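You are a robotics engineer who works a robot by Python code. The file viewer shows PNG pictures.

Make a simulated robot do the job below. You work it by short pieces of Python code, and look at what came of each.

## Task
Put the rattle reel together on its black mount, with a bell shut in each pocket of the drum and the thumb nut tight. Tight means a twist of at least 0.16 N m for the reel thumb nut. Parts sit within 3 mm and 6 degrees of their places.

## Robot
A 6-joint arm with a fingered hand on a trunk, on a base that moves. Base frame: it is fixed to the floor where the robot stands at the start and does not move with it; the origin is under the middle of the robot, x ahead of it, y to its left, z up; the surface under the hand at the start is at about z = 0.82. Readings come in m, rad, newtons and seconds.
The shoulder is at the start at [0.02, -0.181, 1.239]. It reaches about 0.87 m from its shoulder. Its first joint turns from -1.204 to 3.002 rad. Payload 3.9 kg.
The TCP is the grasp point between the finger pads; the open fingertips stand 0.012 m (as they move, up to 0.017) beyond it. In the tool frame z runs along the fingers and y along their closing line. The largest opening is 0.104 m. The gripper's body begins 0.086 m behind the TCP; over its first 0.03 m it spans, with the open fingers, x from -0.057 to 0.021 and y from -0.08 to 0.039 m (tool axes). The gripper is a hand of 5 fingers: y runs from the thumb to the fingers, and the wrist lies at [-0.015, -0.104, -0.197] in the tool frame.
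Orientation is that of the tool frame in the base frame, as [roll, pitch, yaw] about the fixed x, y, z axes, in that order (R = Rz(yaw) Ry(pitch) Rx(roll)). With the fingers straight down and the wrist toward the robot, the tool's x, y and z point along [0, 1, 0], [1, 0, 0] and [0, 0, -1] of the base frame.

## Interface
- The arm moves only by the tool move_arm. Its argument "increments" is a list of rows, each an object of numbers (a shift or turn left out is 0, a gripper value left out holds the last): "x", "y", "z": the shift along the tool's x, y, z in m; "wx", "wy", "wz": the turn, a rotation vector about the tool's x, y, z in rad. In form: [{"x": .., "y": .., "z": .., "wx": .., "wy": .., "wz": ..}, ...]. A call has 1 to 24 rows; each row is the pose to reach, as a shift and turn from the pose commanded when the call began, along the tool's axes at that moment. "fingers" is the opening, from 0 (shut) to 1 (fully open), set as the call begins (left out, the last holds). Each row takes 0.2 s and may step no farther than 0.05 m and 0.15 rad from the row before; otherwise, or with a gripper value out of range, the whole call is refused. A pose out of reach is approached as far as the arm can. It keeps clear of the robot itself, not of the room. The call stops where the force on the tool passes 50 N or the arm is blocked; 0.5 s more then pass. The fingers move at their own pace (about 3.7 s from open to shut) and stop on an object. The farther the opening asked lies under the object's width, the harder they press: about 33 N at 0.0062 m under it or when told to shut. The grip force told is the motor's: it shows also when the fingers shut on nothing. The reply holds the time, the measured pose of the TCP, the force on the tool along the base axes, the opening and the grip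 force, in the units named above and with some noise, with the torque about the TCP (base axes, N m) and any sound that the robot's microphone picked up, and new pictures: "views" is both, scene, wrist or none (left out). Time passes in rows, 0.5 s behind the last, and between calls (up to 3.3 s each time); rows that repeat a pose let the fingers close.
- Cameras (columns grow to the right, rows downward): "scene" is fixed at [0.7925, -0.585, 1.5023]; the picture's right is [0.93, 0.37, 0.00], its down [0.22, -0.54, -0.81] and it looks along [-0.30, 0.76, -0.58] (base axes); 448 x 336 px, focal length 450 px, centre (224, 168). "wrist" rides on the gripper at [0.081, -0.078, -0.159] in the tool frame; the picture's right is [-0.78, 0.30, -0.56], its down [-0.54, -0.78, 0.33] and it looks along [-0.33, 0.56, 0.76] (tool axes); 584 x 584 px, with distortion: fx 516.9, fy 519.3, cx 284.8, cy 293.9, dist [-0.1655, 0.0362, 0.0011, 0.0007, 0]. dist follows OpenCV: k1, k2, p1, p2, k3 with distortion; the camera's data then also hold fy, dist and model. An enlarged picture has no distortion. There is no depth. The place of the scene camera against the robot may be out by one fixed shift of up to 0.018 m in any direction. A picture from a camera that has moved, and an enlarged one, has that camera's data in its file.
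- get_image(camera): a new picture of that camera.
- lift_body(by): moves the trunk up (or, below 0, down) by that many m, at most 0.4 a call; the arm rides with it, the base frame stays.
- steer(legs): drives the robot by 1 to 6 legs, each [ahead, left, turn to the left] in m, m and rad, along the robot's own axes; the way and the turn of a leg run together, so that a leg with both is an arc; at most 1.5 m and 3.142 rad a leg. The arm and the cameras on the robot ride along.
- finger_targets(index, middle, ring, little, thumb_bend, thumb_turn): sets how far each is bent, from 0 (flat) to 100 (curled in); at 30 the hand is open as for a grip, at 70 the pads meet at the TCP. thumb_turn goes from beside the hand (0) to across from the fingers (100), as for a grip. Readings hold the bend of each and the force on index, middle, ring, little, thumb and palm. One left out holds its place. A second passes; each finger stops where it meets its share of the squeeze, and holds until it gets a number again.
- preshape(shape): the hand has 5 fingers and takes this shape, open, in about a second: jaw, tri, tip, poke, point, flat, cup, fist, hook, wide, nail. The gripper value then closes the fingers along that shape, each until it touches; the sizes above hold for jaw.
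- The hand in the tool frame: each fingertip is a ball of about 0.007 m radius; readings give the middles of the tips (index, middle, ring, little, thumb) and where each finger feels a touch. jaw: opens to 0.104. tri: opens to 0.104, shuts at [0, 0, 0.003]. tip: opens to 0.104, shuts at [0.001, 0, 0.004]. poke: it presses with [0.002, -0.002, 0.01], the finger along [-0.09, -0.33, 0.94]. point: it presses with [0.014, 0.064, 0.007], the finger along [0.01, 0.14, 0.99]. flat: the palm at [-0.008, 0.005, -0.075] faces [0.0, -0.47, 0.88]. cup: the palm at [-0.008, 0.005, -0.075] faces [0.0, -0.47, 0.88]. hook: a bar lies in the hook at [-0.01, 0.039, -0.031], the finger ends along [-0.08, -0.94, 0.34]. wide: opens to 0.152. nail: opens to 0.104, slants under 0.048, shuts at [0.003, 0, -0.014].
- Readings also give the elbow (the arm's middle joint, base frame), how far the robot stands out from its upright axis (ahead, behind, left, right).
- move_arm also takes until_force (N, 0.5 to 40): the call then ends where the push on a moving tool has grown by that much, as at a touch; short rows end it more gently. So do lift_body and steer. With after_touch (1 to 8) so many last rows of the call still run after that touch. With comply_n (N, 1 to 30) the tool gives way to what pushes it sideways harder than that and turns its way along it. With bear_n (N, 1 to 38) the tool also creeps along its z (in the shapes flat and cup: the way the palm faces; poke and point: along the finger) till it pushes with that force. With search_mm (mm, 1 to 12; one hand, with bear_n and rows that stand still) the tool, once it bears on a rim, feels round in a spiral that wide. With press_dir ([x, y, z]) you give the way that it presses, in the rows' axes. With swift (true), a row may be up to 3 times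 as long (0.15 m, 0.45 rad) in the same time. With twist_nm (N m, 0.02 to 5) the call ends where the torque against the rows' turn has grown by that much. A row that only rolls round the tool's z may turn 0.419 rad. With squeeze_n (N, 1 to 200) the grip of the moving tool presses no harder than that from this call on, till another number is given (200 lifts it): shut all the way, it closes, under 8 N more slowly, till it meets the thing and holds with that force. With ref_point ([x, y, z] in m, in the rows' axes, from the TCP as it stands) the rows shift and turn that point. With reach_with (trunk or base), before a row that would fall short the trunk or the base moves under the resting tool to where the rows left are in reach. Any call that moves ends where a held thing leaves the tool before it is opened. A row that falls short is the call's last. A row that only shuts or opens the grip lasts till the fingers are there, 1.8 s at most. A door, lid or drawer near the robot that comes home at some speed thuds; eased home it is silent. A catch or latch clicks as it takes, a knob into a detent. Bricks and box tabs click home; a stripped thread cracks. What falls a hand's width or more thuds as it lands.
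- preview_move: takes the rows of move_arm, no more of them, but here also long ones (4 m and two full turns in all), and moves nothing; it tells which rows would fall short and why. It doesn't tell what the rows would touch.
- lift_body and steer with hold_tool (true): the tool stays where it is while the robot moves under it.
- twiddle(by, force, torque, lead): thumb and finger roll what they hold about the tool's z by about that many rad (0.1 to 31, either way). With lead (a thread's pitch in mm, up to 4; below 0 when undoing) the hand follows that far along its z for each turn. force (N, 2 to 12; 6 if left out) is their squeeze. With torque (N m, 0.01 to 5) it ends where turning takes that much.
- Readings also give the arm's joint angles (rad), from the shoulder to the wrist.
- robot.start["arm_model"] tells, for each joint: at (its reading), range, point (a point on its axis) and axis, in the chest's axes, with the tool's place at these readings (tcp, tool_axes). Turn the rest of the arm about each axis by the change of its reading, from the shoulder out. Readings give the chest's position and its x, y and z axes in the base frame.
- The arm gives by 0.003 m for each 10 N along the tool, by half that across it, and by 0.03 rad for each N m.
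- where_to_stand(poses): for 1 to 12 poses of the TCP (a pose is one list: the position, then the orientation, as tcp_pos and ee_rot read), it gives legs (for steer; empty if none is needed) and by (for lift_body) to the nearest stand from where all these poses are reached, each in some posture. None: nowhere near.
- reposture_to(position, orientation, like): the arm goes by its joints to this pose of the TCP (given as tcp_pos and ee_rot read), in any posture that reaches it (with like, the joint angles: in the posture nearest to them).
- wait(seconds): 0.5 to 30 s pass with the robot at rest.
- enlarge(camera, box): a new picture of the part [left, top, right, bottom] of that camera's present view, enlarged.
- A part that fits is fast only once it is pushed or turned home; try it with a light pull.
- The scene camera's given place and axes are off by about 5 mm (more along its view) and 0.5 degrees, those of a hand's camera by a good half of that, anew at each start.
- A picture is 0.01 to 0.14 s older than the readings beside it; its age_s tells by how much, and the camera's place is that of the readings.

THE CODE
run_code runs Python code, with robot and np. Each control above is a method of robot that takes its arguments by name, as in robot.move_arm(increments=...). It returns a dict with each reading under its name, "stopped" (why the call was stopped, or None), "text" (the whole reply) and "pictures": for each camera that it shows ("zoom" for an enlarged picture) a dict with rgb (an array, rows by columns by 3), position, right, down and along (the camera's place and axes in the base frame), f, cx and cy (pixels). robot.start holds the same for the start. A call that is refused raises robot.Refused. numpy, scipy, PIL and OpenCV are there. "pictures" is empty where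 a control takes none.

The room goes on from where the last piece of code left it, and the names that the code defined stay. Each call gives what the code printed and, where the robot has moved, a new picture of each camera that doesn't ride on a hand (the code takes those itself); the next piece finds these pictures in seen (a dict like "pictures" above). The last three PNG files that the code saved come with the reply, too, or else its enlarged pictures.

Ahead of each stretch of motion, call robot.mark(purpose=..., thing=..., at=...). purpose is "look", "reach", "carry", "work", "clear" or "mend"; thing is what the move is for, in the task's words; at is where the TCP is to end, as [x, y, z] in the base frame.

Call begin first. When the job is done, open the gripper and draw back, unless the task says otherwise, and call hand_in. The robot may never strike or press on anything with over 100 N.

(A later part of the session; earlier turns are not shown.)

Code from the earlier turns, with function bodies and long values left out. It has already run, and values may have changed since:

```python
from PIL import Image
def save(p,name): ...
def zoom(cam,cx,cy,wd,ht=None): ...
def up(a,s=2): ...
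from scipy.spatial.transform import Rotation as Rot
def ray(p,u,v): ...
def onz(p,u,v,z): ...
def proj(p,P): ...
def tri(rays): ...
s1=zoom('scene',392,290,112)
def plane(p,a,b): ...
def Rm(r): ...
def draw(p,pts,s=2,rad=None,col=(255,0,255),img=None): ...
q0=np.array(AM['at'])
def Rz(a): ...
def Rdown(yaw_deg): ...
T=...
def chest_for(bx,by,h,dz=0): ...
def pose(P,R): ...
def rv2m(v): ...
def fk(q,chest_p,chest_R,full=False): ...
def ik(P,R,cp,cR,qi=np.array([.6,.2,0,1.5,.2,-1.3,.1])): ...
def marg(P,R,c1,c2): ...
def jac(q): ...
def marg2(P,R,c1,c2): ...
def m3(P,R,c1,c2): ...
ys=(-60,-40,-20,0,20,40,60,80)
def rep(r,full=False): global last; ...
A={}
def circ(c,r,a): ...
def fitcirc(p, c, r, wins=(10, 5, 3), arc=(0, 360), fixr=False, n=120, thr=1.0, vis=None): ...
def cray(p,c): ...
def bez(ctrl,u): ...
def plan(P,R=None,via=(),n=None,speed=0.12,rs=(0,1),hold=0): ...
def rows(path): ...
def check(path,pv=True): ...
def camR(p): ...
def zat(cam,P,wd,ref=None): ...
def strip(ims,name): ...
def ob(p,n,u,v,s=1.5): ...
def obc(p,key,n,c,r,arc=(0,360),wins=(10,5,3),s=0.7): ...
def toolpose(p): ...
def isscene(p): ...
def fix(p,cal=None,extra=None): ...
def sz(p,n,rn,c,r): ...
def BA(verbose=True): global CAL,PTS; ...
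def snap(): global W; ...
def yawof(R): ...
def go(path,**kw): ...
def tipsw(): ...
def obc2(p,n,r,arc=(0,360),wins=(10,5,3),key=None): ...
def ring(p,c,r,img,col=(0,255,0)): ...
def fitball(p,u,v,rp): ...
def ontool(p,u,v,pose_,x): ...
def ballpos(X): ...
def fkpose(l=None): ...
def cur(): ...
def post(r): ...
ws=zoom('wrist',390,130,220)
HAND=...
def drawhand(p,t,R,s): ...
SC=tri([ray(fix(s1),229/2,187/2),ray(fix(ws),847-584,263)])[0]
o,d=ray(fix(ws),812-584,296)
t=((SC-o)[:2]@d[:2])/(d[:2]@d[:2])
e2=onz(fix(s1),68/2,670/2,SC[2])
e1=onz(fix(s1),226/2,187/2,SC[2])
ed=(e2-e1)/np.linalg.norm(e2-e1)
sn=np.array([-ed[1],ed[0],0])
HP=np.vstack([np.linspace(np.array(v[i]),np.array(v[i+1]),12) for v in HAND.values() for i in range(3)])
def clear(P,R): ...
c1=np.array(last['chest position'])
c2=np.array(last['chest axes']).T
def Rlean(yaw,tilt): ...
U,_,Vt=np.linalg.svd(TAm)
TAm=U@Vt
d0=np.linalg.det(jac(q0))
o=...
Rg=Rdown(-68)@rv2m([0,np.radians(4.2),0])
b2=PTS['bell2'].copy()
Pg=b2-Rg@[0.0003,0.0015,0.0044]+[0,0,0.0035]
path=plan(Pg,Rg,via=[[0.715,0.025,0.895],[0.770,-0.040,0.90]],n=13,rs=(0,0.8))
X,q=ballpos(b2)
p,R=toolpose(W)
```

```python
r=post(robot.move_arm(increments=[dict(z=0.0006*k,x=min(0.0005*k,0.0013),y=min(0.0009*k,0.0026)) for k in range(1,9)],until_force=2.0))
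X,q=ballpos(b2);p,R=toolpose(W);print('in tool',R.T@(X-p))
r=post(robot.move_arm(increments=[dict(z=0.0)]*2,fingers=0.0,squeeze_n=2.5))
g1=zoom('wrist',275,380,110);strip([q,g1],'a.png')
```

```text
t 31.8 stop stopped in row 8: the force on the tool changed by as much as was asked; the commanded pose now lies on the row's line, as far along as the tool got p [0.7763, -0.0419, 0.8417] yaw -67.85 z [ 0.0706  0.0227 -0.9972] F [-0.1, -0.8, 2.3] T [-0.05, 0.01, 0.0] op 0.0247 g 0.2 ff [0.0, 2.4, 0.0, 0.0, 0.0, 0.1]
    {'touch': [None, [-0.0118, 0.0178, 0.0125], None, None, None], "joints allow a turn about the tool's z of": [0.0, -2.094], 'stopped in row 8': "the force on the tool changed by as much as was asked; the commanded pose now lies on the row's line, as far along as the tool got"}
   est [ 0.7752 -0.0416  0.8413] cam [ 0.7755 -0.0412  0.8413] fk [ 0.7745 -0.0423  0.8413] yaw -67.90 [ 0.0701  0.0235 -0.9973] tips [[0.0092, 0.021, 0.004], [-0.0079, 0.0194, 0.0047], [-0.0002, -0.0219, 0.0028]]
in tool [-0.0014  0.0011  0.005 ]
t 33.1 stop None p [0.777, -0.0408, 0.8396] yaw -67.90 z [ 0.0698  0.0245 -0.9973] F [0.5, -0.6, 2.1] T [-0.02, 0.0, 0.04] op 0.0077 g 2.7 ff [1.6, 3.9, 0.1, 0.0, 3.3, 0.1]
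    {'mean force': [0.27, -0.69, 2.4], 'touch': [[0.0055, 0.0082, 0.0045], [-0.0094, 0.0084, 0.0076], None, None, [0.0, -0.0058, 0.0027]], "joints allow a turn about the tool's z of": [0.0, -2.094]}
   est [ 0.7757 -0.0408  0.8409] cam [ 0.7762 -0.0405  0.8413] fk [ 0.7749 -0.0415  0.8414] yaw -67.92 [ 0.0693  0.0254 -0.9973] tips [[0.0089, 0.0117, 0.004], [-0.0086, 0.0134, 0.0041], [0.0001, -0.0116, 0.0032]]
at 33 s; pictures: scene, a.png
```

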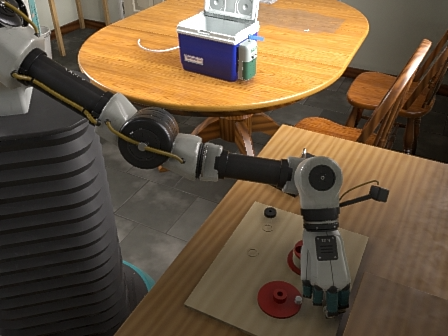

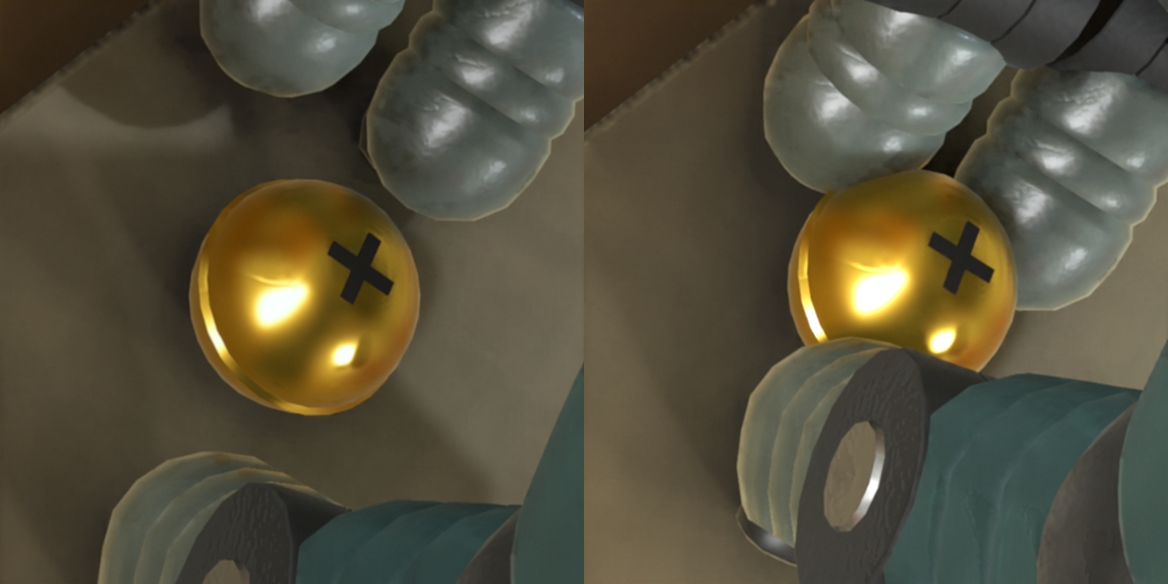

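```python
Rg=Rdown(-45);Pg=PTS['pk2']-Rg@np.array([-0.0008,0.0018,0]);Pg[2]=0.8768
robot.mark(purpose='carry',thing='bell',at=list(map(float,Pg)))
p0,_=cur()
path=plan(Pg,Rg,via=[p0+[-0.006,0,0.06],Pg+[0.005,-0.015,0.022]],n=9,rs=(0.2,1))
print(np.round([clear(p,R)*1e3 for p,R in path],1))
r=go(path)
g1=zoom('wrist',265,385,160)
im=draw(fix(g1),PTS['pk2']+[0,0,cur()[0][2]-0.0045-0.862],1,0.0085);ring(g1,PTS['dtop'],.029,im)
strip([ring(g1,PTS['pk2'],.01,im),W],'a.png')
```

```text
[ 6.   6.9 11.3 19.4 28.9 38.7 49.  55.2 57.2]
t 35.3 stop None p [0.7296, 0.057, 0.8768] yaw -45.14 z [ 0.0017  0.0054 -1.    ] F [-0.2, -0.3, -0.4] T [0.02, -0.02, 0.0] op 0.0099 g 3.1 ff [1.5, 1.2, 0.0, 0.0, 2.7, 0.1]
    {'touch': [[0.0066, 0.0063, 0.0031], [-0.0067, 0.0075, 0.0038], None, None, [0.0001, -0.0054, 0.0029]], "joints allow a turn about the tool's z of": [0.698, -2.269]}
   est [0.7283 0.0575 0.8767] cam [0.7288 0.0581 0.8775] fk [0.7276 0.0569 0.8763] yaw -45.17 [ 0.0018  0.0047 -1.    ] tips [[0.0089, 0.0117, 0.004], [-0.0098, 0.0133, 0.0044], [0.0001, -0.0116, 0.0032]]
at 35 s; pictures: scene, a.png
```

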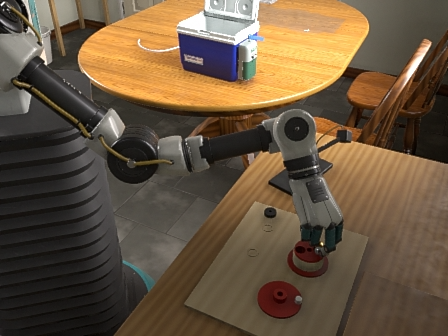

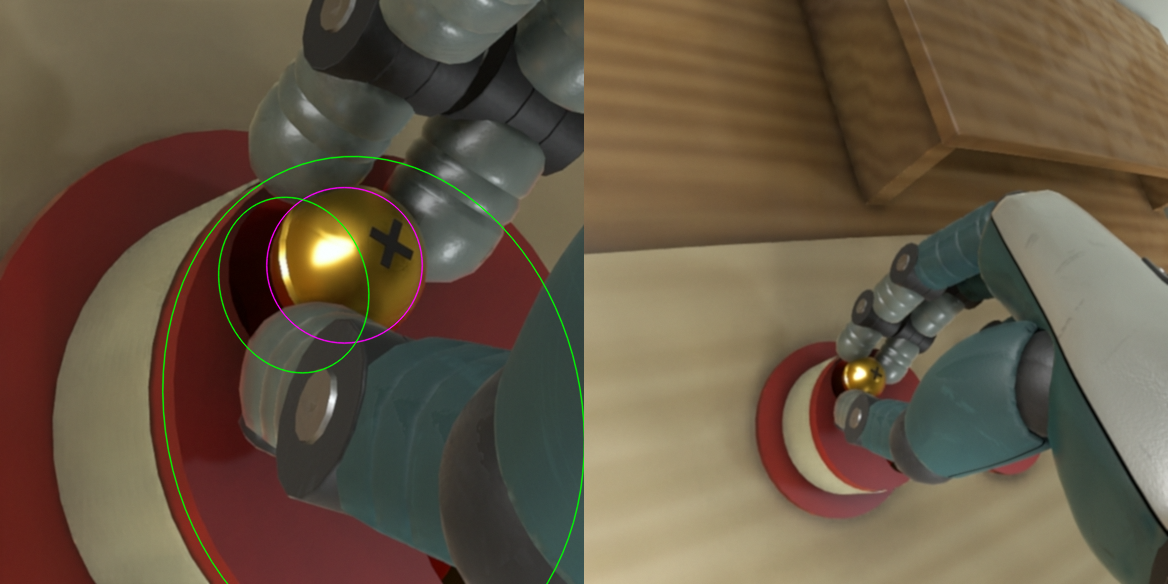

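```python
r=post(robot.move_arm(increments=[dict(z=0.0003)]*2,fingers=0.3))
g1=zoom('wrist',265,385,160)
Rg=Rdown(-10);Pd=PTS['dtop']-Rg@np.array([-0.0005,0.0005,0]);Pg=Pd.copy();Pg[2]=0.884
robot.mark(purpose='reach',thing='drum',at=[float(Pd[0]),float(Pd[1]),0.852])
p0,_=cur()
r=go(plan(Pg,Rg,via=[p0+[0,0,0.012]],n=8),fingers=0.76)
g2=zat('wrist',PTS['dtop'],230,fix(W))
print(fitcirc(fix(g2),PTS['dtop'],.029,arc=(90,270),wins=(14,6,3)),fitcirc(fix(g2),PTS['dtop'],.0055,wins=(14,6,3)))
strip([g1,g2],'a.png')
```

```text
t 36.7 stop None p [0.7296, 0.0569, 0.8769] yaw -45.25 z [ 0.0017  0.0054 -1.    ] F [0.1, 0.2, 0.6] T [0.04, 0.0, 0.02] op 0.0306 g 0.1 ff [0.1, 0.0, 0.1, 0.0, 0.0, 0.0]
    {"joints allow a turn about the tool's z of": [0.698, -2.269]}
   est [0.7282 0.0576 0.8768] cam [0.7288 0.058  0.8776] fk [0.7275 0.0573 0.8765] yaw -45.26 [ 0.0017  0.005  -1.    ] tips [[0.0077, 0.0229, 0.0036], [-0.0082, 0.0223, 0.0038], [-0.0011, -0.0235, 0.0031]]
t 38.9 stop None p [0.7146, 0.0487, 0.8824] yaw -10.02 z [-0.0023 -0.0108 -0.9999] F [-0.5, -0.2, 0.2] T [0.01, 0.01, -0.04] op 0.0798 g 0.1 ff [0.0, 0.1, 0.0, 0.0, 0.0, 0.0]
    {"joints allow a turn about the tool's z of": [1.396, -1.745]}
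   est [0.7147 0.0494 0.8834] cam [0.7148 0.0499 0.8829] fk [0.7152 0.0492 0.8843] yaw -9.99 [-0.0017 -0.0108 -0.9999] tips [[0.0084, 0.0457, 0.0048], [-0.0091, 0.0468, 0.0043], [0.0001, -0.0465, 0.003]]
(array([0.7136, 0.0489, 0.862 ]), np.float64(0.028992025393976932), '59/60') (array([0.7136, 0.0489, 0.862 ]), np.float64(0.005503907606042615), '120/120')
at 39 s; pictures: scene, a.png
```

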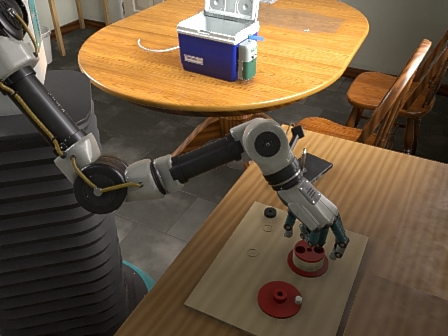

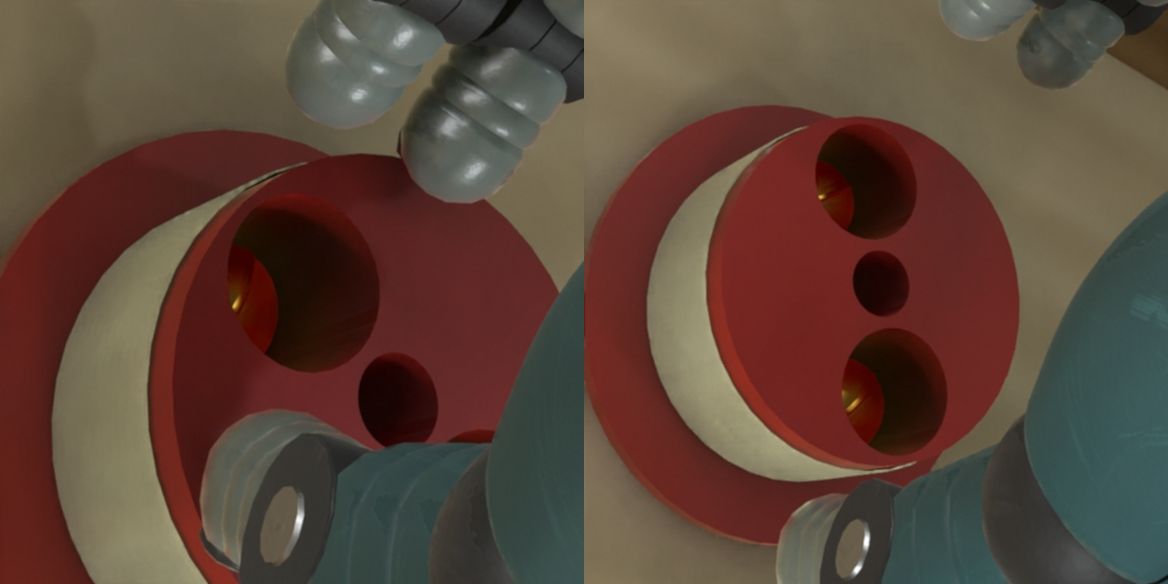

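```python
p0,r0=cur()
def half(r0,R,k=0.5): return r0@rv2m(k*Rot.from_matrix(r0.T@R).as_rotvec())
Pg=Pd.copy();Pg[2]=0.852
r=go(plan(Pg,half(r0,Rdown(-10)),n=5,hold=1))
def drum_in_tool(c):
    q=zat('wrist',c,240,fix(snap()));vis=np.asarray(q['rgb']).astype(np.uint8).copy();F=fix(q)
    c1_,r1_,n1=fitcirc(F,c,.0055,wins=(14,6,3),vis=vis)
    c2_,r2_,n2=fitcirc(F,c1_,.029*r1_/.0055,arc=(0,360),wins=(3,2,2),vis=vis)
    t,R=toolpose(W);o=F['position']
    print('hole',c1_,r1_,n1,'rim',c2_,r2_,n2,'\n in tool (by size)',R.T@(o+(c1_-o)*.02905/r2_-t),'at given z',R.T@(c1_-t))
    return vis
v1=drum_in_tool(PTS['dtop']);strip([v1,W],'a.png')
```

```text
t 40.2 stop None p [0.7142, 0.0502, 0.8525] yaw -10.02 z [ 0.0017  0.0007 -1.    ] F [0.0, -0.2, -0.5] T [0.01, 0.02, 0.02] op 0.0798 g 0.1 ff [0.0, 0.0, 0.0, 0.1, 0.1, 0.1]
    {"joints allow a turn about the tool's z of": [1.396, -1.745]}
   est [0.7131 0.0506 0.8522] cam [0.7132 0.0508 0.8521] fk [0.7129 0.0505 0.8522] yaw -9.96 [ 0.0025  0.0018 -1.    ] tips [[0.0084, 0.0457, 0.0048], [-0.0091, 0.0468, 0.0043], [0.0001, -0.0465, 0.003]]
hole [0.714 0.048 0.862] 0.005524442571100716 120/120 rim [0.7139 0.048  0.862 ] 0.029104894212356337 84/120 
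 in tool (by size) [-0.0024  0.0011 -0.0102] at given z [-0.0026  0.0012 -0.0099]
at 40 s; pictures: scene, a.png
```

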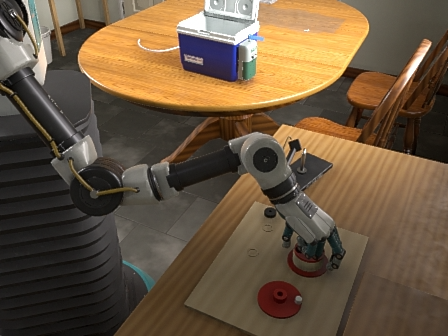

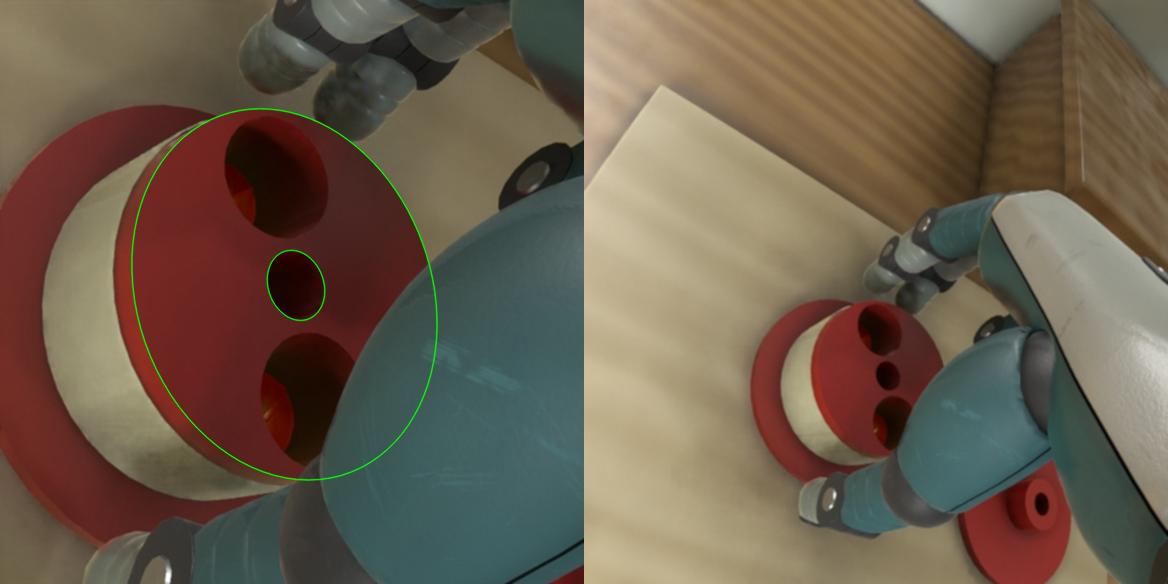

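```python
r=post(robot.move_arm(increments=[dict(x=-0.0016,y=0.0005)]*5,fingers=0.0,squeeze_n=8))
def drum_pose(c,show=None,hole=True):
    # top centre and flange centre from the wrist camera, each by its size
    q=zat('wrist',np.array(c)-[0,0,0.012],270,fix(snap()));vis=np.asarray(q['rgb']).astype(np.uint8).copy();F=fix(q);o=F['position'];t,R=toolpose(W)
    c1_,r1_,n1=fitcirc(F,c,.0055,wins=(14,6,3),vis=vis) if hole else (c,.0055,0)
    c2_,r2_,n2=fitcirc(F,c1_,.029*r1_/.0055,wins=(3,2,2) if hole else (7,3,2),vis=vis);top=o+(c2_-o)*.02905/r2_
    c3_,r3_,n3=fitcirc(F,top-[0,0,.034],.04,arc=(-85,85),wins=(8,4,2),vis=vis)
    print('top',top,n1,n2,'tool',R.T@(top-t),'| flange-top',c3_-top,'r %.4f'%r3_,n3)
    return vis,top,c3_
v1,_,_=drum_pose(PTS['dtop']);strip([v1,W],'a.png')
```

```text
t 41.7 stop None p [0.7146, 0.0471, 0.8516] yaw -10.02 z [ 0.0017  0.0007 -1.    ] F [-0.2, 0.7, 1.1] T [0.01, 0.02, -0.02] op 0.0546 g 6.7 ff [1.3, 0.1, 0.0, 0.0, 1.1, 0.0]
    {'mean force': [0.15, -0.24, -0.11], 'touch': [[0.0052, 0.0273, 0.0037], None, None, None, [-0.0003, -0.0303, 0.0034]], "joints allow a turn about the tool's z of": [1.396, -1.745]}
   est [0.7139 0.0477 0.852 ] cam [0.7143 0.0481 0.8508] fk [0.7138 0.0476 0.8529] yaw -10.01 [ 0.0019  0.0019 -1.    ] tips [[0.0093, 0.032, 0.0041], [-0.0096, 0.033, 0.0043], [0.0, -0.037, 0.0033]]
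top [0.713  0.0484 0.8609] 115/120 78/120 tool [ 0.0001 -0.0012 -0.01  ] | flange-top [-0.0001  0.     -0.034 ] r 0.0401 39/56
at 42 s; pictures: scene, a.png
```

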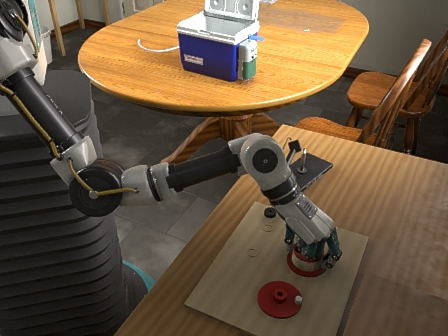

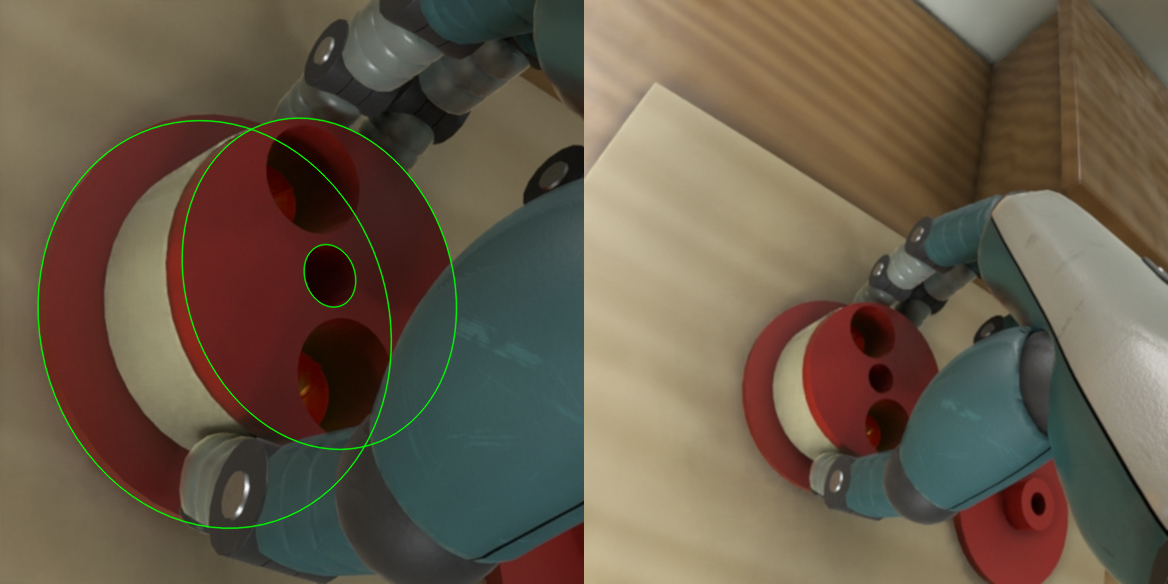

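```python
r=post(robot.wait(seconds=0.5))
v1,top,bot=drum_pose(PTS['dtop']);t,R=toolpose(W);dtool=R.T@(top-t)
assert r['finger forces'][4]>4 and min(r['finger forces'][:2])>1
SH=np.array([0.6293,0.3338,0.9015])
Rg=Rdown(20);Pg=SH+[0,0,0.034+0.012]-Rg@dtool
robot.mark(purpose='carry',thing='drum',at=[float(Pg[0]),float(Pg[1]),0.862])
p0,_=cur();path=plan(Pg,Rg,via=[p0+[0,0,0.11],Pg+[0.015,-0.05,0.03]],n=16,rs=(0.1,0.9),hold=1)
check(path,False)
r=go(path)
t,R=toolpose(W);v2,top,bot=drum_pose(t+R@dtool);strip([v2,W],'a.png')
sM=zat('scene',SH+[0,0,-0.005],74);Image.fromarray(up(sM['rgb'])).save('b.png')
```

```text
t 42.2 stop None p [0.7145, 0.0472, 0.8514] yaw -10.02 z [ 0.0017  0.0007 -1.    ] F [1.1, 0.3, 0.0] T [-0.02, -0.03, -0.01] op 0.051 g 7.8 ff [3.5, 4.1, 0.1, 0.0, 7.3, 0.1]
    {'mean force': [-0.12, -0.44, -0.12], 'touch': [[0.0062, 0.0271, 0.0038], [-0.0074, 0.0264, 0.004], None, None, [0.0006, -0.0305, 0.0028]]}
   est [0.7139 0.0478 0.8519] cam [0.7143 0.0482 0.8506] fk [0.7138 0.0477 0.8529] yaw -10.01 [ 0.0019  0.0018 -1.    ] tips [[0.0093, 0.032, 0.0041], [-0.0094, 0.0314, 0.003], [-0.0006, -0.0349, 0.0035]]
top [0.7138 0.0485 0.8608] 120/120 84/120 tool [ 0.0003 -0.0005 -0.0102] | flange-top [-0.0004  0.0006 -0.034 ] r 0.0396 36/56
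dq [0.01 0.03 0.05 0.05 0.05 0.06 0.06 0.07 0.07 0.07 0.06 0.05 0.04 0.04 0.03 0.01 0.  ] 
margin [0.66 0.63 0.59 0.54 0.5  0.47 0.44 0.44 0.44 0.45 0.41 0.36 0.32 0.29 0.27 0.26 0.26] 
sig [11.88 11.86 11.87 11.94 12.13 12.45 12.85 13.27 13.64 13.9  13.99 13.89 13.68 13.39 13.16 13.08 13.08] 
err 0.0004915650481761037 qend [ 0.76 -0.14  0.    1.32 -0.32 -1.43  0.3 ]
t 45.9 stop None p [0.6302, 0.3326, 0.9359] yaw 20.06 z [-0.0017 -0.0028 -1.    ] F [-0.3, 0.2, -1.2] T [0.0, -0.02, 0.01] op 0.0502 g 8.4 ff [3.6, 4.2, 0.1, 0.0, 7.7, 0.0]
    {'touch': [[0.0061, 0.0277, 0.0036], [-0.0074, 0.026, 0.0041], None, None, [0.0004, -0.0298, 0.0034]], "joints allow a turn about the tool's z of": [1.396, -1.745]}
   est [0.6286 0.3339 0.9367] cam [0.6284 0.3336 0.9373] fk [0.6283 0.3347 0.937 ] yaw 20.00 [-0.0024 -0.0025 -1.    ] tips [[0.0091, 0.0317, 0.0041], [-0.0094, 0.0314, 0.003], [-0.0006, -0.0349, 0.0035]]
top [0.6278 0.3336 0.947 ] 120/120 81/120 tool [ 0.0002 -0.0006 -0.0096] | flange-top [-0.0002 -0.0005 -0.034 ] r 0.0402 41/56
at 46 s; pictures: scene, a.png, b.png
```

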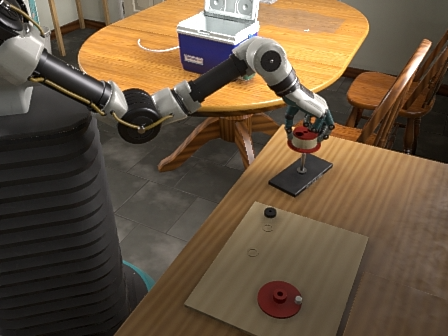

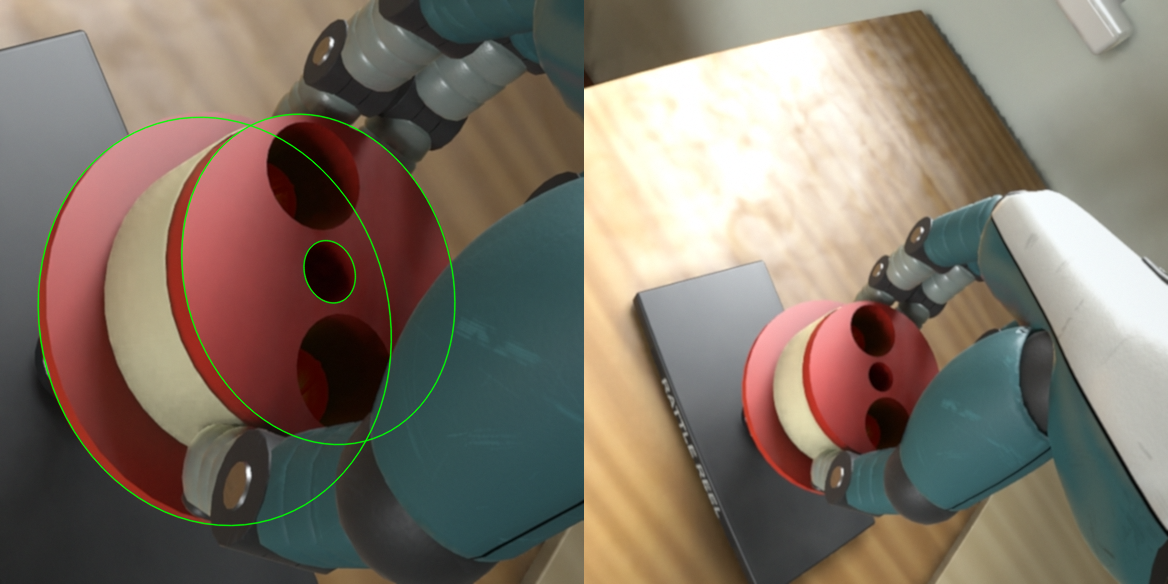

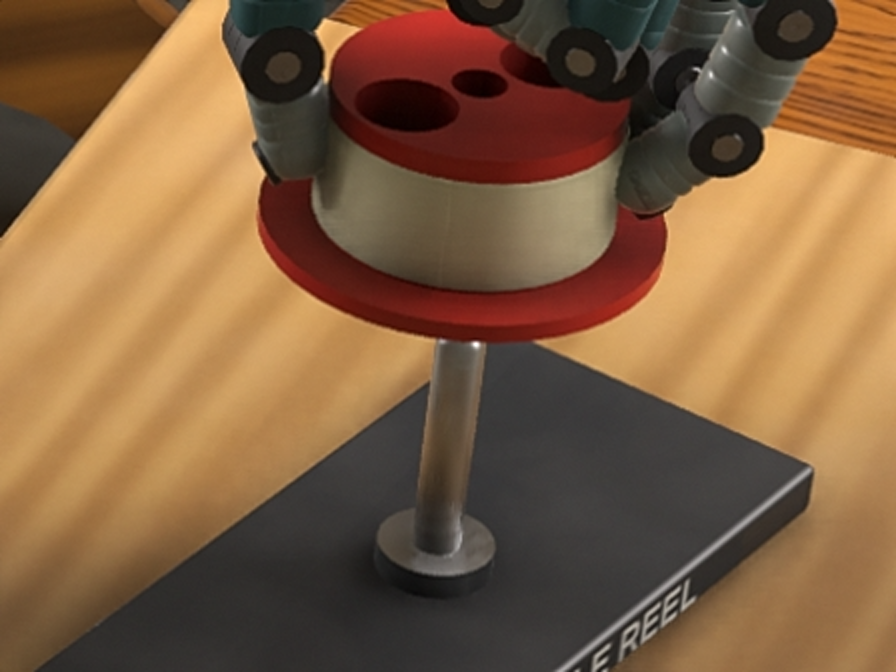

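```python
F=fix(sM);vis=up(sM['rgb']).copy()
ch,_,n=fitcirc(F,onz(F,479/2,83/2,top[2]),.0055,wins=(4,2),vis=vis);cf,rf,n2=fitcirc(F,ch-[0,0,.034],.04,arc=(-80,80),wins=(3,2,2),vis=vis)
cc,rc,n3=fitcirc(F,PTS['collar'],.012,arc=(-130,130),wins=(3,2),vis=vis)
print('scene hole',ch,n,'flange',cf,rf,n2,'collar',cc,rc,n3)
Image.fromarray(vis).save('b.png')
def mount_edges(x,which):
    cx,cy,a,L,Wd,z=x;u=np.array([np.cos(a),np.sin(a),0]);v=np.array([-np.sin(a),np.cos(a),0]);c=np.array([cx,cy,z]);s=np.linspace(-.93,.93,40)[:,None]
    E={'+u':c+u*L+s*v*Wd,'-u':c-u*L+s*v*Wd,'+v':c+v*Wd+s*u*L,'-v':c-v*Wd+s*u*L}
    return [E[k]+[0,0,dz] for k,dz in which]
FA=fix(A['mountall']);cs=np.array([onz(FA,u,v,.8315) for u,v in [(106,51),(345,101),(389,534),(124,531)]]);print(cs,cs.mean(0),[np.linalg.norm(cs[i]-cs[i-1]) for i in range(4)])
print('collar in A',onz(fix(A['mount']),265,374,.838))
qs=[zat('wrist',cs[i],60,fix(W)) for i in range(3)]
strip([draw(fix(q),cs[i],1,0.0003) for i,q in enumerate(qs)],'a.png');print([proj(fix(q),cs[i]) for i,q in enumerate(qs)])
qc=zat('wrist',PTS['collar'],90,fix(W));im=up(np.clip(np.asarray(qc['rgb'])*1.8,0,255),1).copy();ring(qc,PTS['collar']-[0,0,.006],.012,im);Image.fromarray(im).save('c.png')
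```

```text
scene hole [0.6268 0.3343 0.947 ] 120/120 flange [0.6267 0.3348 0.913 ] 0.04027906039800645 53/53 collar [0.6295 0.3338 0.838 ] 0.012044062615041547 86/86
[[0.6216 0.4259 0.8315]
 [0.6954 0.3992 0.8315]
 [0.6377 0.2419 0.8315]
 [0.5634 0.2685 0.8315]] [0.6295 0.3339 0.8315] [np.float64(0.16781335350403861), np.float64(0.07842200915760543), np.float64(0.16755196781926174), np.float64(0.07890559919819547)]
collar in A [0.6292 0.3338 0.838 ]
[array([[297.4548, 291.8379]]), array([[294.5132, 293.7395]]), array([[291.8066, 287.378 ]])]
at 46 s; pictures: b.png, a.png, c.png
```

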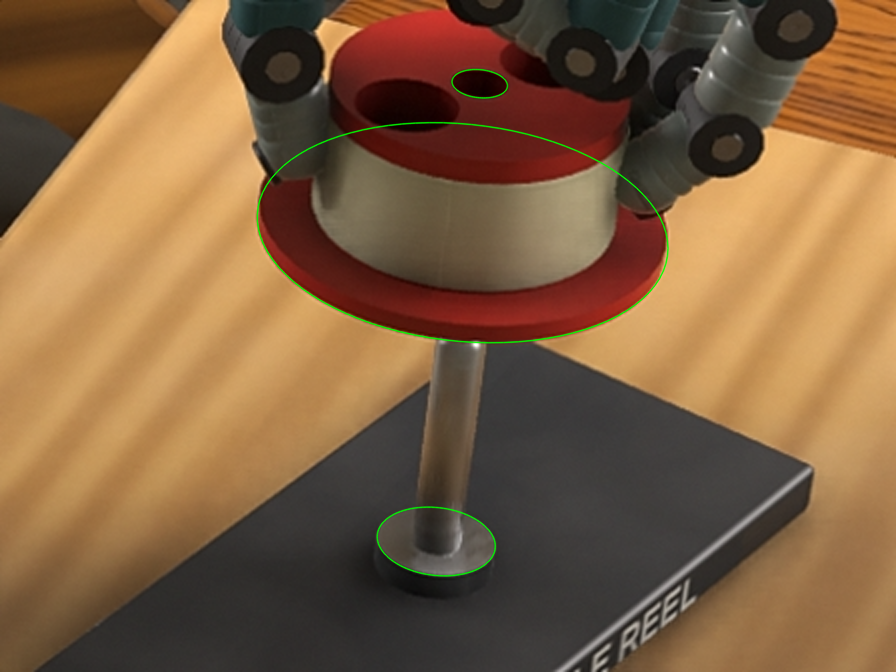

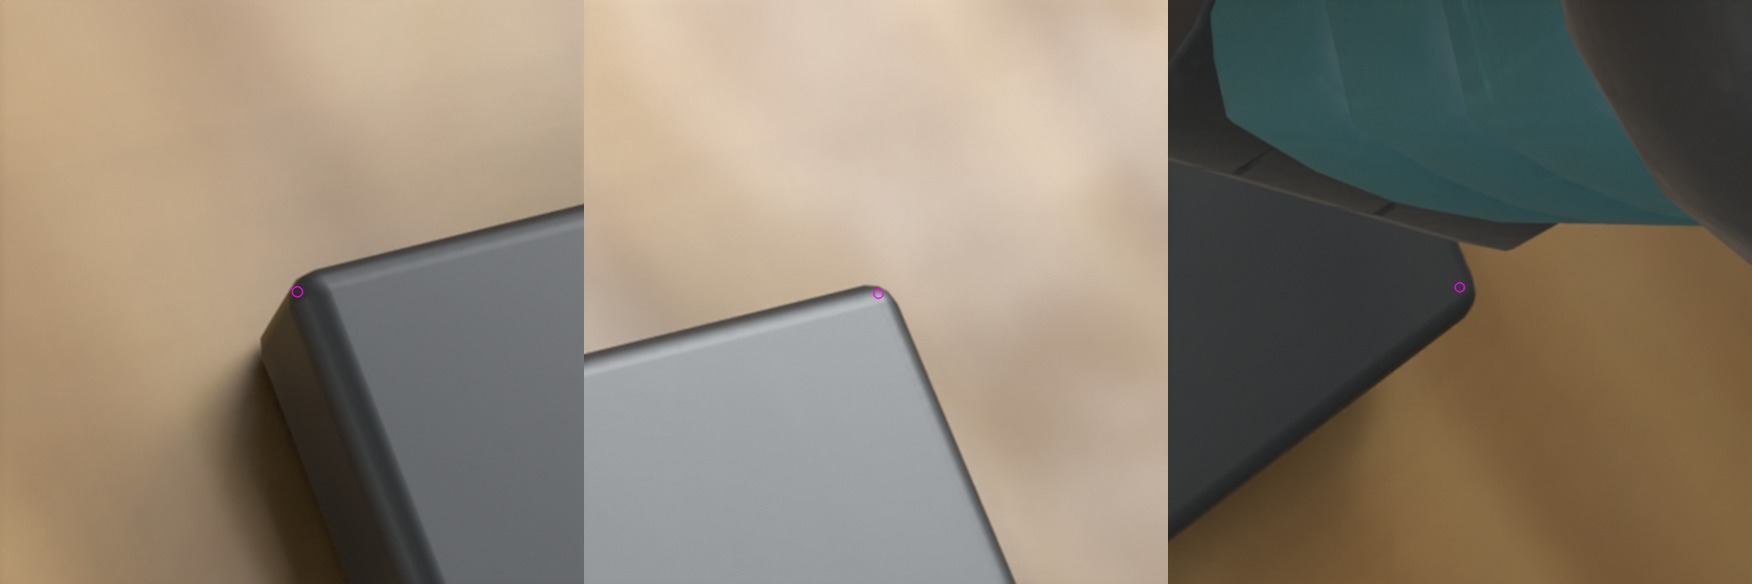

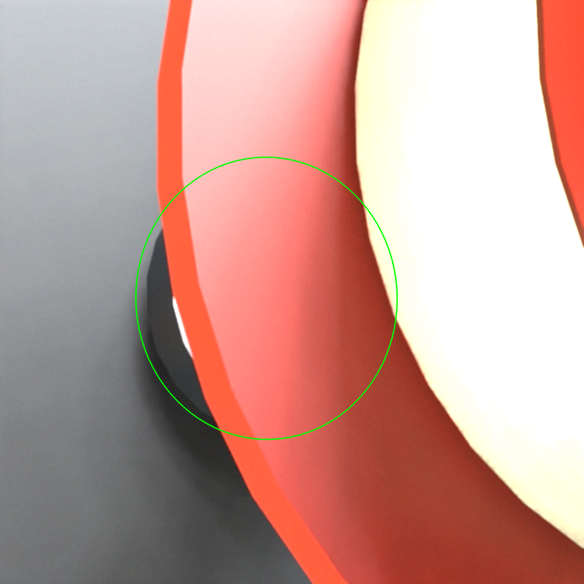

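```python
def rel(ds,rv=None,**kw):
    p0,r0=cur();n=len(ds)
    return go([(p0+np.array(d),(r0 if rv is None else rv2m(np.array(rv)*min(1,(i+1)/2))@r0)) for i,d in enumerate(ds)],**kw)
r=rel([[.0012,0,-.002],[.0022,0,-.005],[.0022,0,-.009],[.0022,0,-.013],[.0022,0,-.017],[.0022,0,-.019]],until_force=4)
COL=np.array([0.6295,0.3338,0.838])
def drum_check():
    t,R=toolpose(snap());v2,top,bot=drum_pose(t+R@dtool)
    sM=zat('scene',SH+[0,0,-0.015],74);F=fix(sM);vis=up(sM['rgb']).copy();e=cur()[0]+R@dtool
    ch,_,n=fitcirc(F,e,.0055,wins=(6,3,2),vis=vis);cf,rf,n2=fitcirc(F,ch-[0,0,.034],.04,arc=(-80,80),wins=(3,2,2),vis=vis)
    print('scene hole-shaft',ch-COL,n,'flange-shaft',cf-COL,n2,'est',e-COL)
    qs=[zat('wrist',cs[i],60,fix(W)) for i in range(2)]
    strip([v2]+[draw(fix(q),cs[i],1,0.0003) for i,q in enumerate(qs)],'a.png');Image.fromarray(vis).save('b.png')
drum_check()
```

```text
t 47.7 stop None p [0.6305, 0.3339, 0.9179] yaw 20.06 z [-0.0036 -0.0035 -1.    ] F [-0.4, 0.0, -1.3] T [-0.02, -0.03, 0.01] op 0.0502 g 8.2 ff [3.6, 4.1, 0.0, 0.1, 7.6, 0.1]
    {'touch': [[0.0059, 0.0269, 0.0033], [-0.0067, 0.0261, 0.0041], None, None, [0.0003, -0.0304, 0.0027]], "joints allow a turn about the tool's z of": [1.222, -1.571]}
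   est [0.6304 0.3343 0.918 ] cam [0.6302 0.3337 0.918 ] fk [0.6309 0.3348 0.9182] yaw 20.04 [-0.0029 -0.003  -1.    ] tips [[0.0091, 0.0317, 0.0041], [-0.0094, 0.0314, 0.003], [-0.0006, -0.0349, 0.0035]]
top [0.6295 0.3338 0.9278] 120/120 80/120 tool [ 0.0003 -0.0007 -0.0098] | flange-top [-0.0002 -0.0005 -0.034 ] r 0.0402 43/56
scene hole-shaft [-0.0006  0.0014  0.0902] 120/120 flange-shaft [-0.0006  0.002   0.0562] 50/53 est [0.0003 0.0007 0.0902]
at 48 s; pictures: scene, a.png, b.png
```

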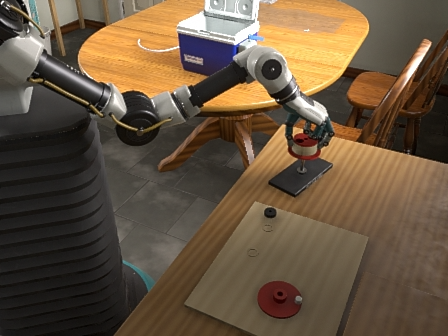

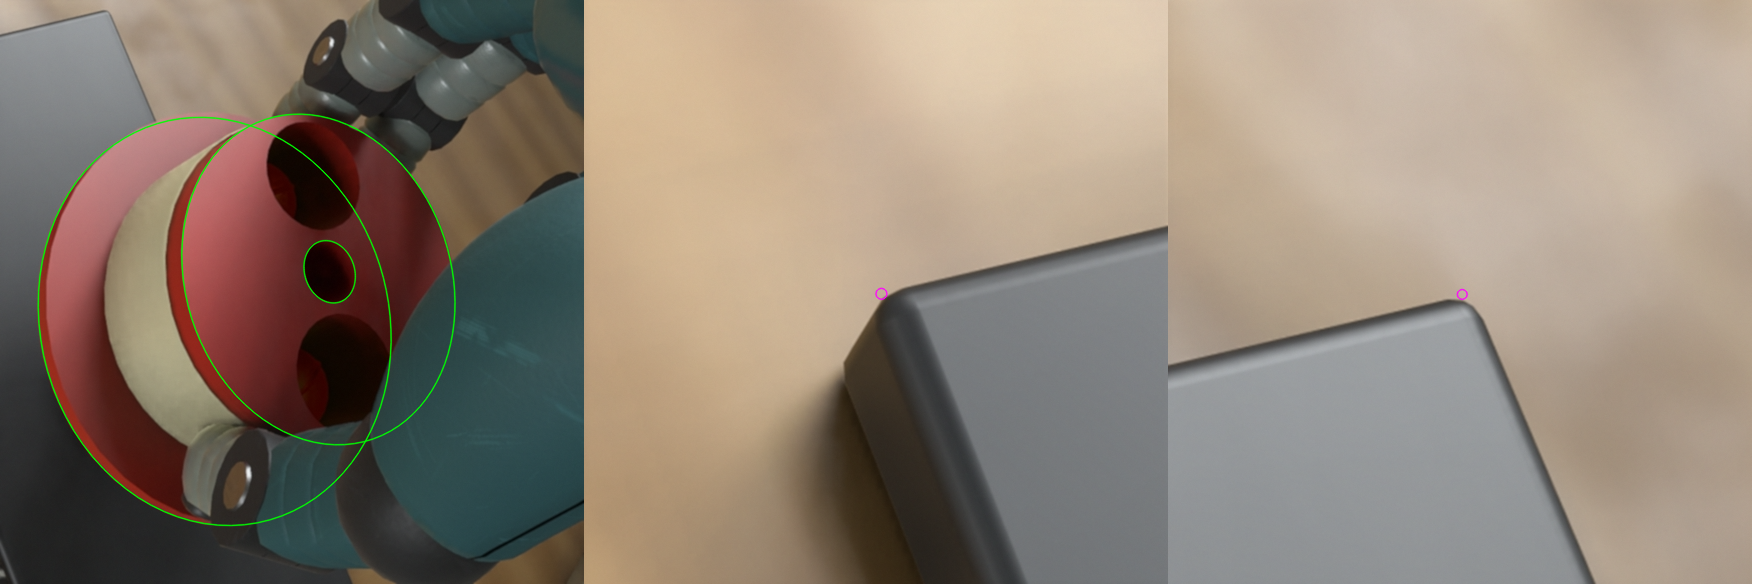

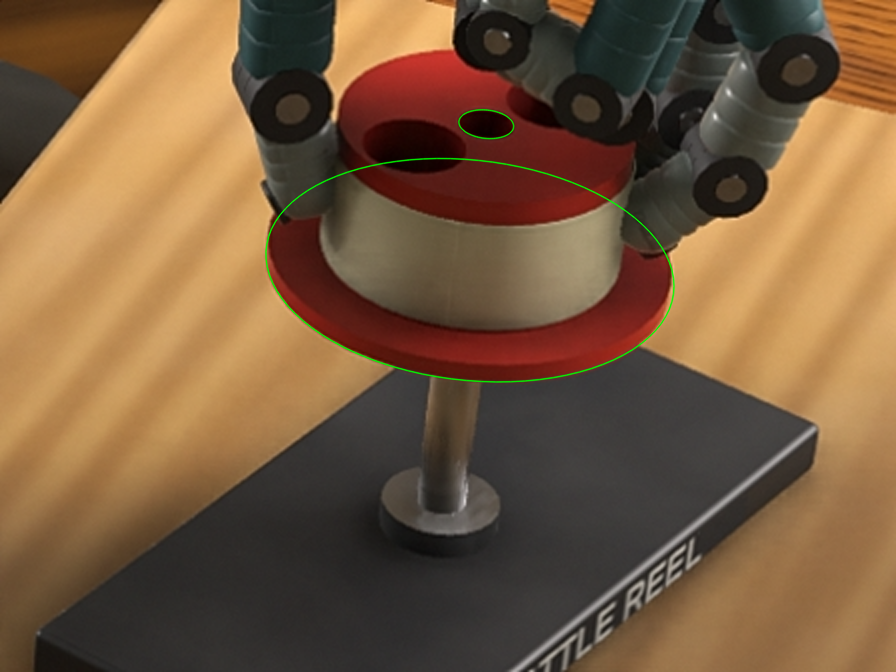

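```python
zs=[1.5,3,4.5,6,8,11,15,20,25,30,35,40,45,49,52,54,55,55.8,56.5,57.2,57.9]
r=rel([[.0003,-.0007,-z/1000] for z in zs],until_force=4)
drum_check()
```

```text
t 52.1 stop None p [0.6319, 0.3336, 0.8622] yaw 19.95 z [-0.0042 -0.0047 -1.    ] F [0.5, -0.6, 1.1] T [0.02, 0.0, 0.04] op 0.0501 g 8.1 ff [3.7, 4.3, 0.0, 0.1, 8.0, 0.1]
    {'touch': [[0.0059, 0.0274, 0.004], [-0.0068, 0.0264, 0.0037], None, None, [0.0001, -0.0296, 0.0022]], "joints allow a turn about the tool's z of": [1.222, -1.396]}
   est [0.6317 0.3341 0.8619] cam [0.6322 0.3341 0.8611] fk [0.6318 0.3343 0.8624] yaw 19.93 [-0.0032 -0.0029 -1.    ] tips [[0.0091, 0.0317, 0.0041], [-0.0094, 0.0314, 0.003], [-0.0003, -0.0363, 0.0034]]
top [0.6686 0.3175 0.8165] 63/120 23/120 tool [-0.028   0.0286  0.0446] | flange-top [-0.0022 -0.0007 -0.034 ] r 0.0397 44/56
scene hole-shaft [0.0007 0.0015 0.0341] 65/120 flange-shaft [0.0003 0.0004 0.0001] 53/53 est [0.0017 0.0004 0.0341]
at 52 s; pictures: scene, a.png, b.png
```

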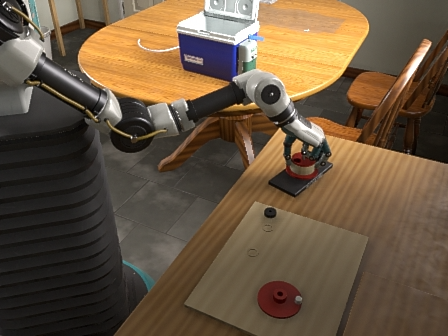

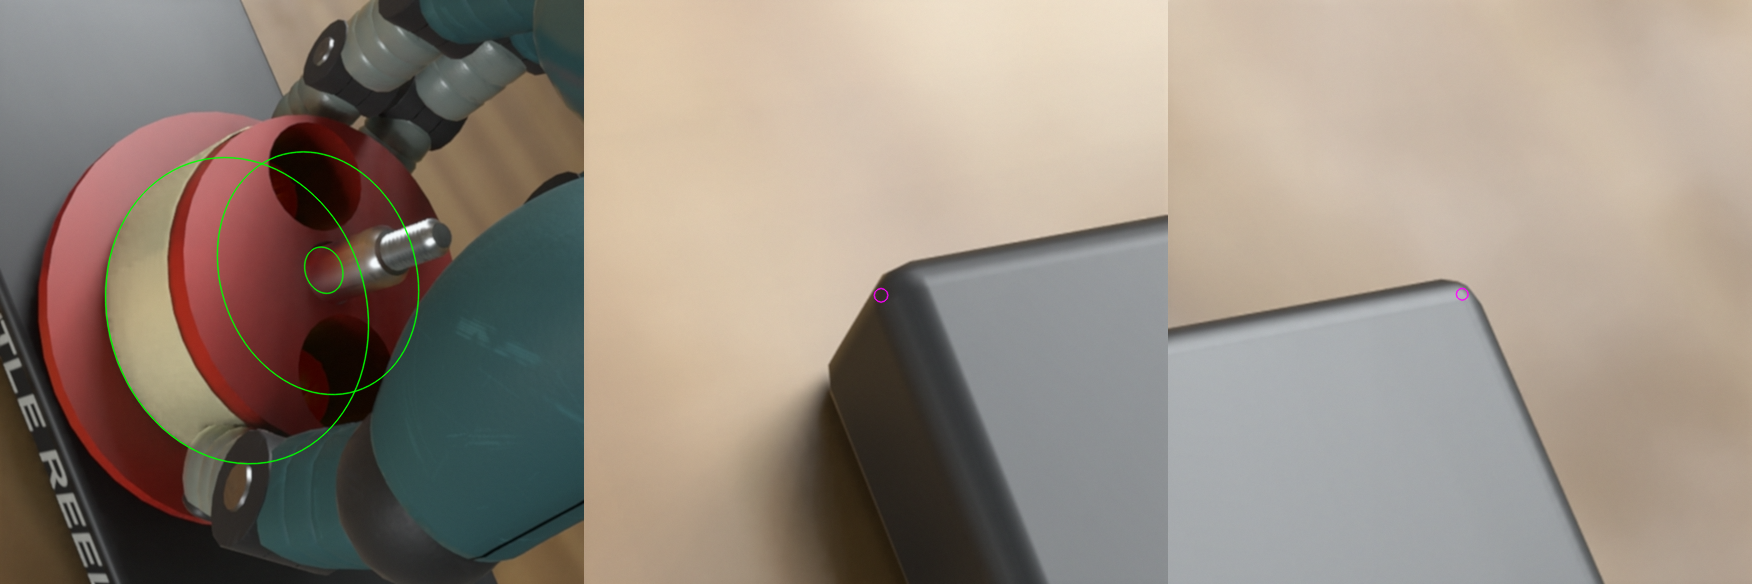

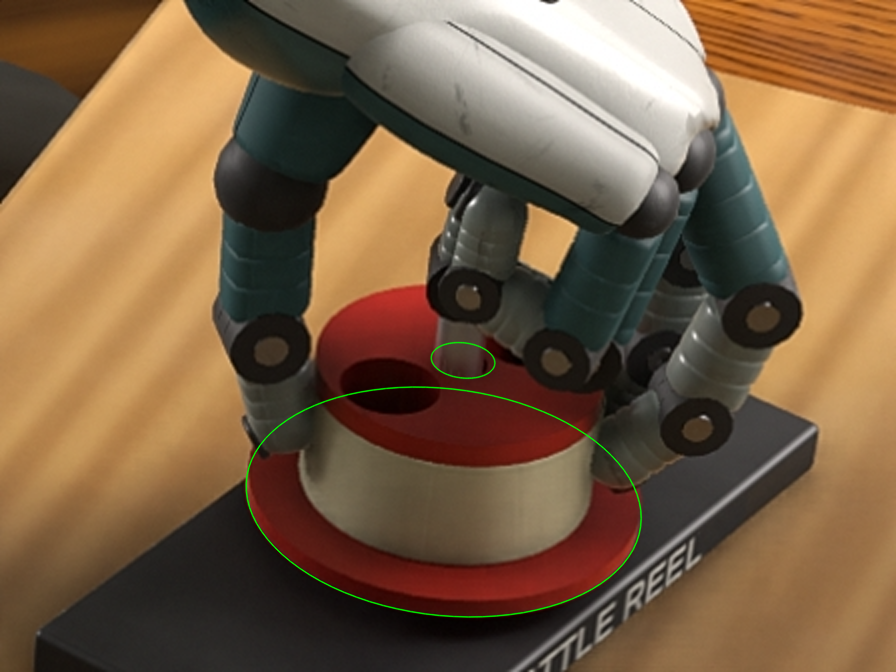

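```python
p0,r0=cur()
robot.mark(purpose='clear',thing='drum',at=[float(p0[0]),float(p0[1]),0.925])
r=rel([[0,0,0],[0,0,.002],[0,0,.012],[0,0,.03],[0,0,.05],[0,0,.063]],fingers=0.66)
D=zat('wrist',[0.6295,0.3338,0.878],200,fix(W));strip([D,W],'a.png')
for yaw in (65,-55):
    Rg=Rdown(yaw);Pg=PTS['hub']-Rg@[0,0.001,0];Pg[2]=0.862
    check(plan(Pg,Rg,via=[[0.645,0.25,0.94],Pg+[0,0.02,0.07]],n=18,rs=(0.05,0.9)))
```

```text
t 54.9 stop None p [0.632, 0.3332, 0.9218] yaw 20.12 z [-0.003  -0.0022 -1.    ] F [-0.1, 0.2, -0.2] T [-0.03, -0.02, -0.03] op 0.0699 g 0.0 ff [0.1, 0.0, 0.0, 0.0, 0.0, 0.0]
    {"joints allow a turn about the tool's z of": [1.396, -1.571]}
   est [0.631  0.3339 0.9219] cam [0.6309 0.3333 0.921 ] fk [0.6312 0.3347 0.9226] yaw 20.04 [-0.0032 -0.0029 -1.    ] tips [[0.0086, 0.0407, 0.0046], [-0.0085, 0.0416, 0.0039], [0.0003, -0.0431, 0.0032]]
dq [0.01 0.03 0.05 0.09 0.11 0.13 0.16 0.17 0.18 0.18 0.17 0.16 0.14 0.14 0.1  0.05 0.03 0.01] 
margin [0.27 0.29 0.33 0.39 0.46 0.49 0.48 0.5  0.55 0.62 0.69 0.76 0.79 0.8  0.8  0.81 0.82 0.82] 
sig [12.99 13.27 13.68 14.05 14.09 13.61 12.77 11.75 10.65  9.53  8.46  7.55  6.89  6.45  6.19  6.07  6.05  6.06] 
err 4.577566798522238e-13 qend [ 0.27  1.01  0.    1.29  1.43 -1.18 -0.8 ]
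every row is in reach
fingertips at the last pose, as now bent (base frame): [[0.699, -0.021, 0.859], [0.716, -0.027, 0.859], [0.71, -0.079, 0.917], [0.719, -0.085, 0.924], [0.672, -0.101, 0.859]]
dq [0.01 0.03 0.04 0.06 0.07 0.08 0.09 0.1  0.1  0.11 0.11 0.1  0.1  0.08 0.04 0.03 0.03 0.01] 
margin [0.27 0.29 0.32 0.34 0.38 0.42 0.42 0.38 0.34 0.3  0.27 0.25 0.24 0.23 0.25 0.28 0.31 0.32] 
sig [12.99 13.27 13.57 13.82 13.99 14.03 13.94 13.71 13.37 12.92 12.41 11.87 11.35 10.88 10.52 10.32 10.25 10.25] 
err 0.003402944545134329 qend [ 0.43  0.53  0.    1.36 -0.15 -1.69  1.38]
every row is in reach
fingertips at the last pose, as now bent (base frame): [[0.721, -0.088, 0.858], [0.707, -0.1, 0.858], [0.665, -0.069, 0.917], [0.655, -0.073, 0.924], [0.665, -0.025, 0.859]]
at 55 s; pictures: scene, a.png
```

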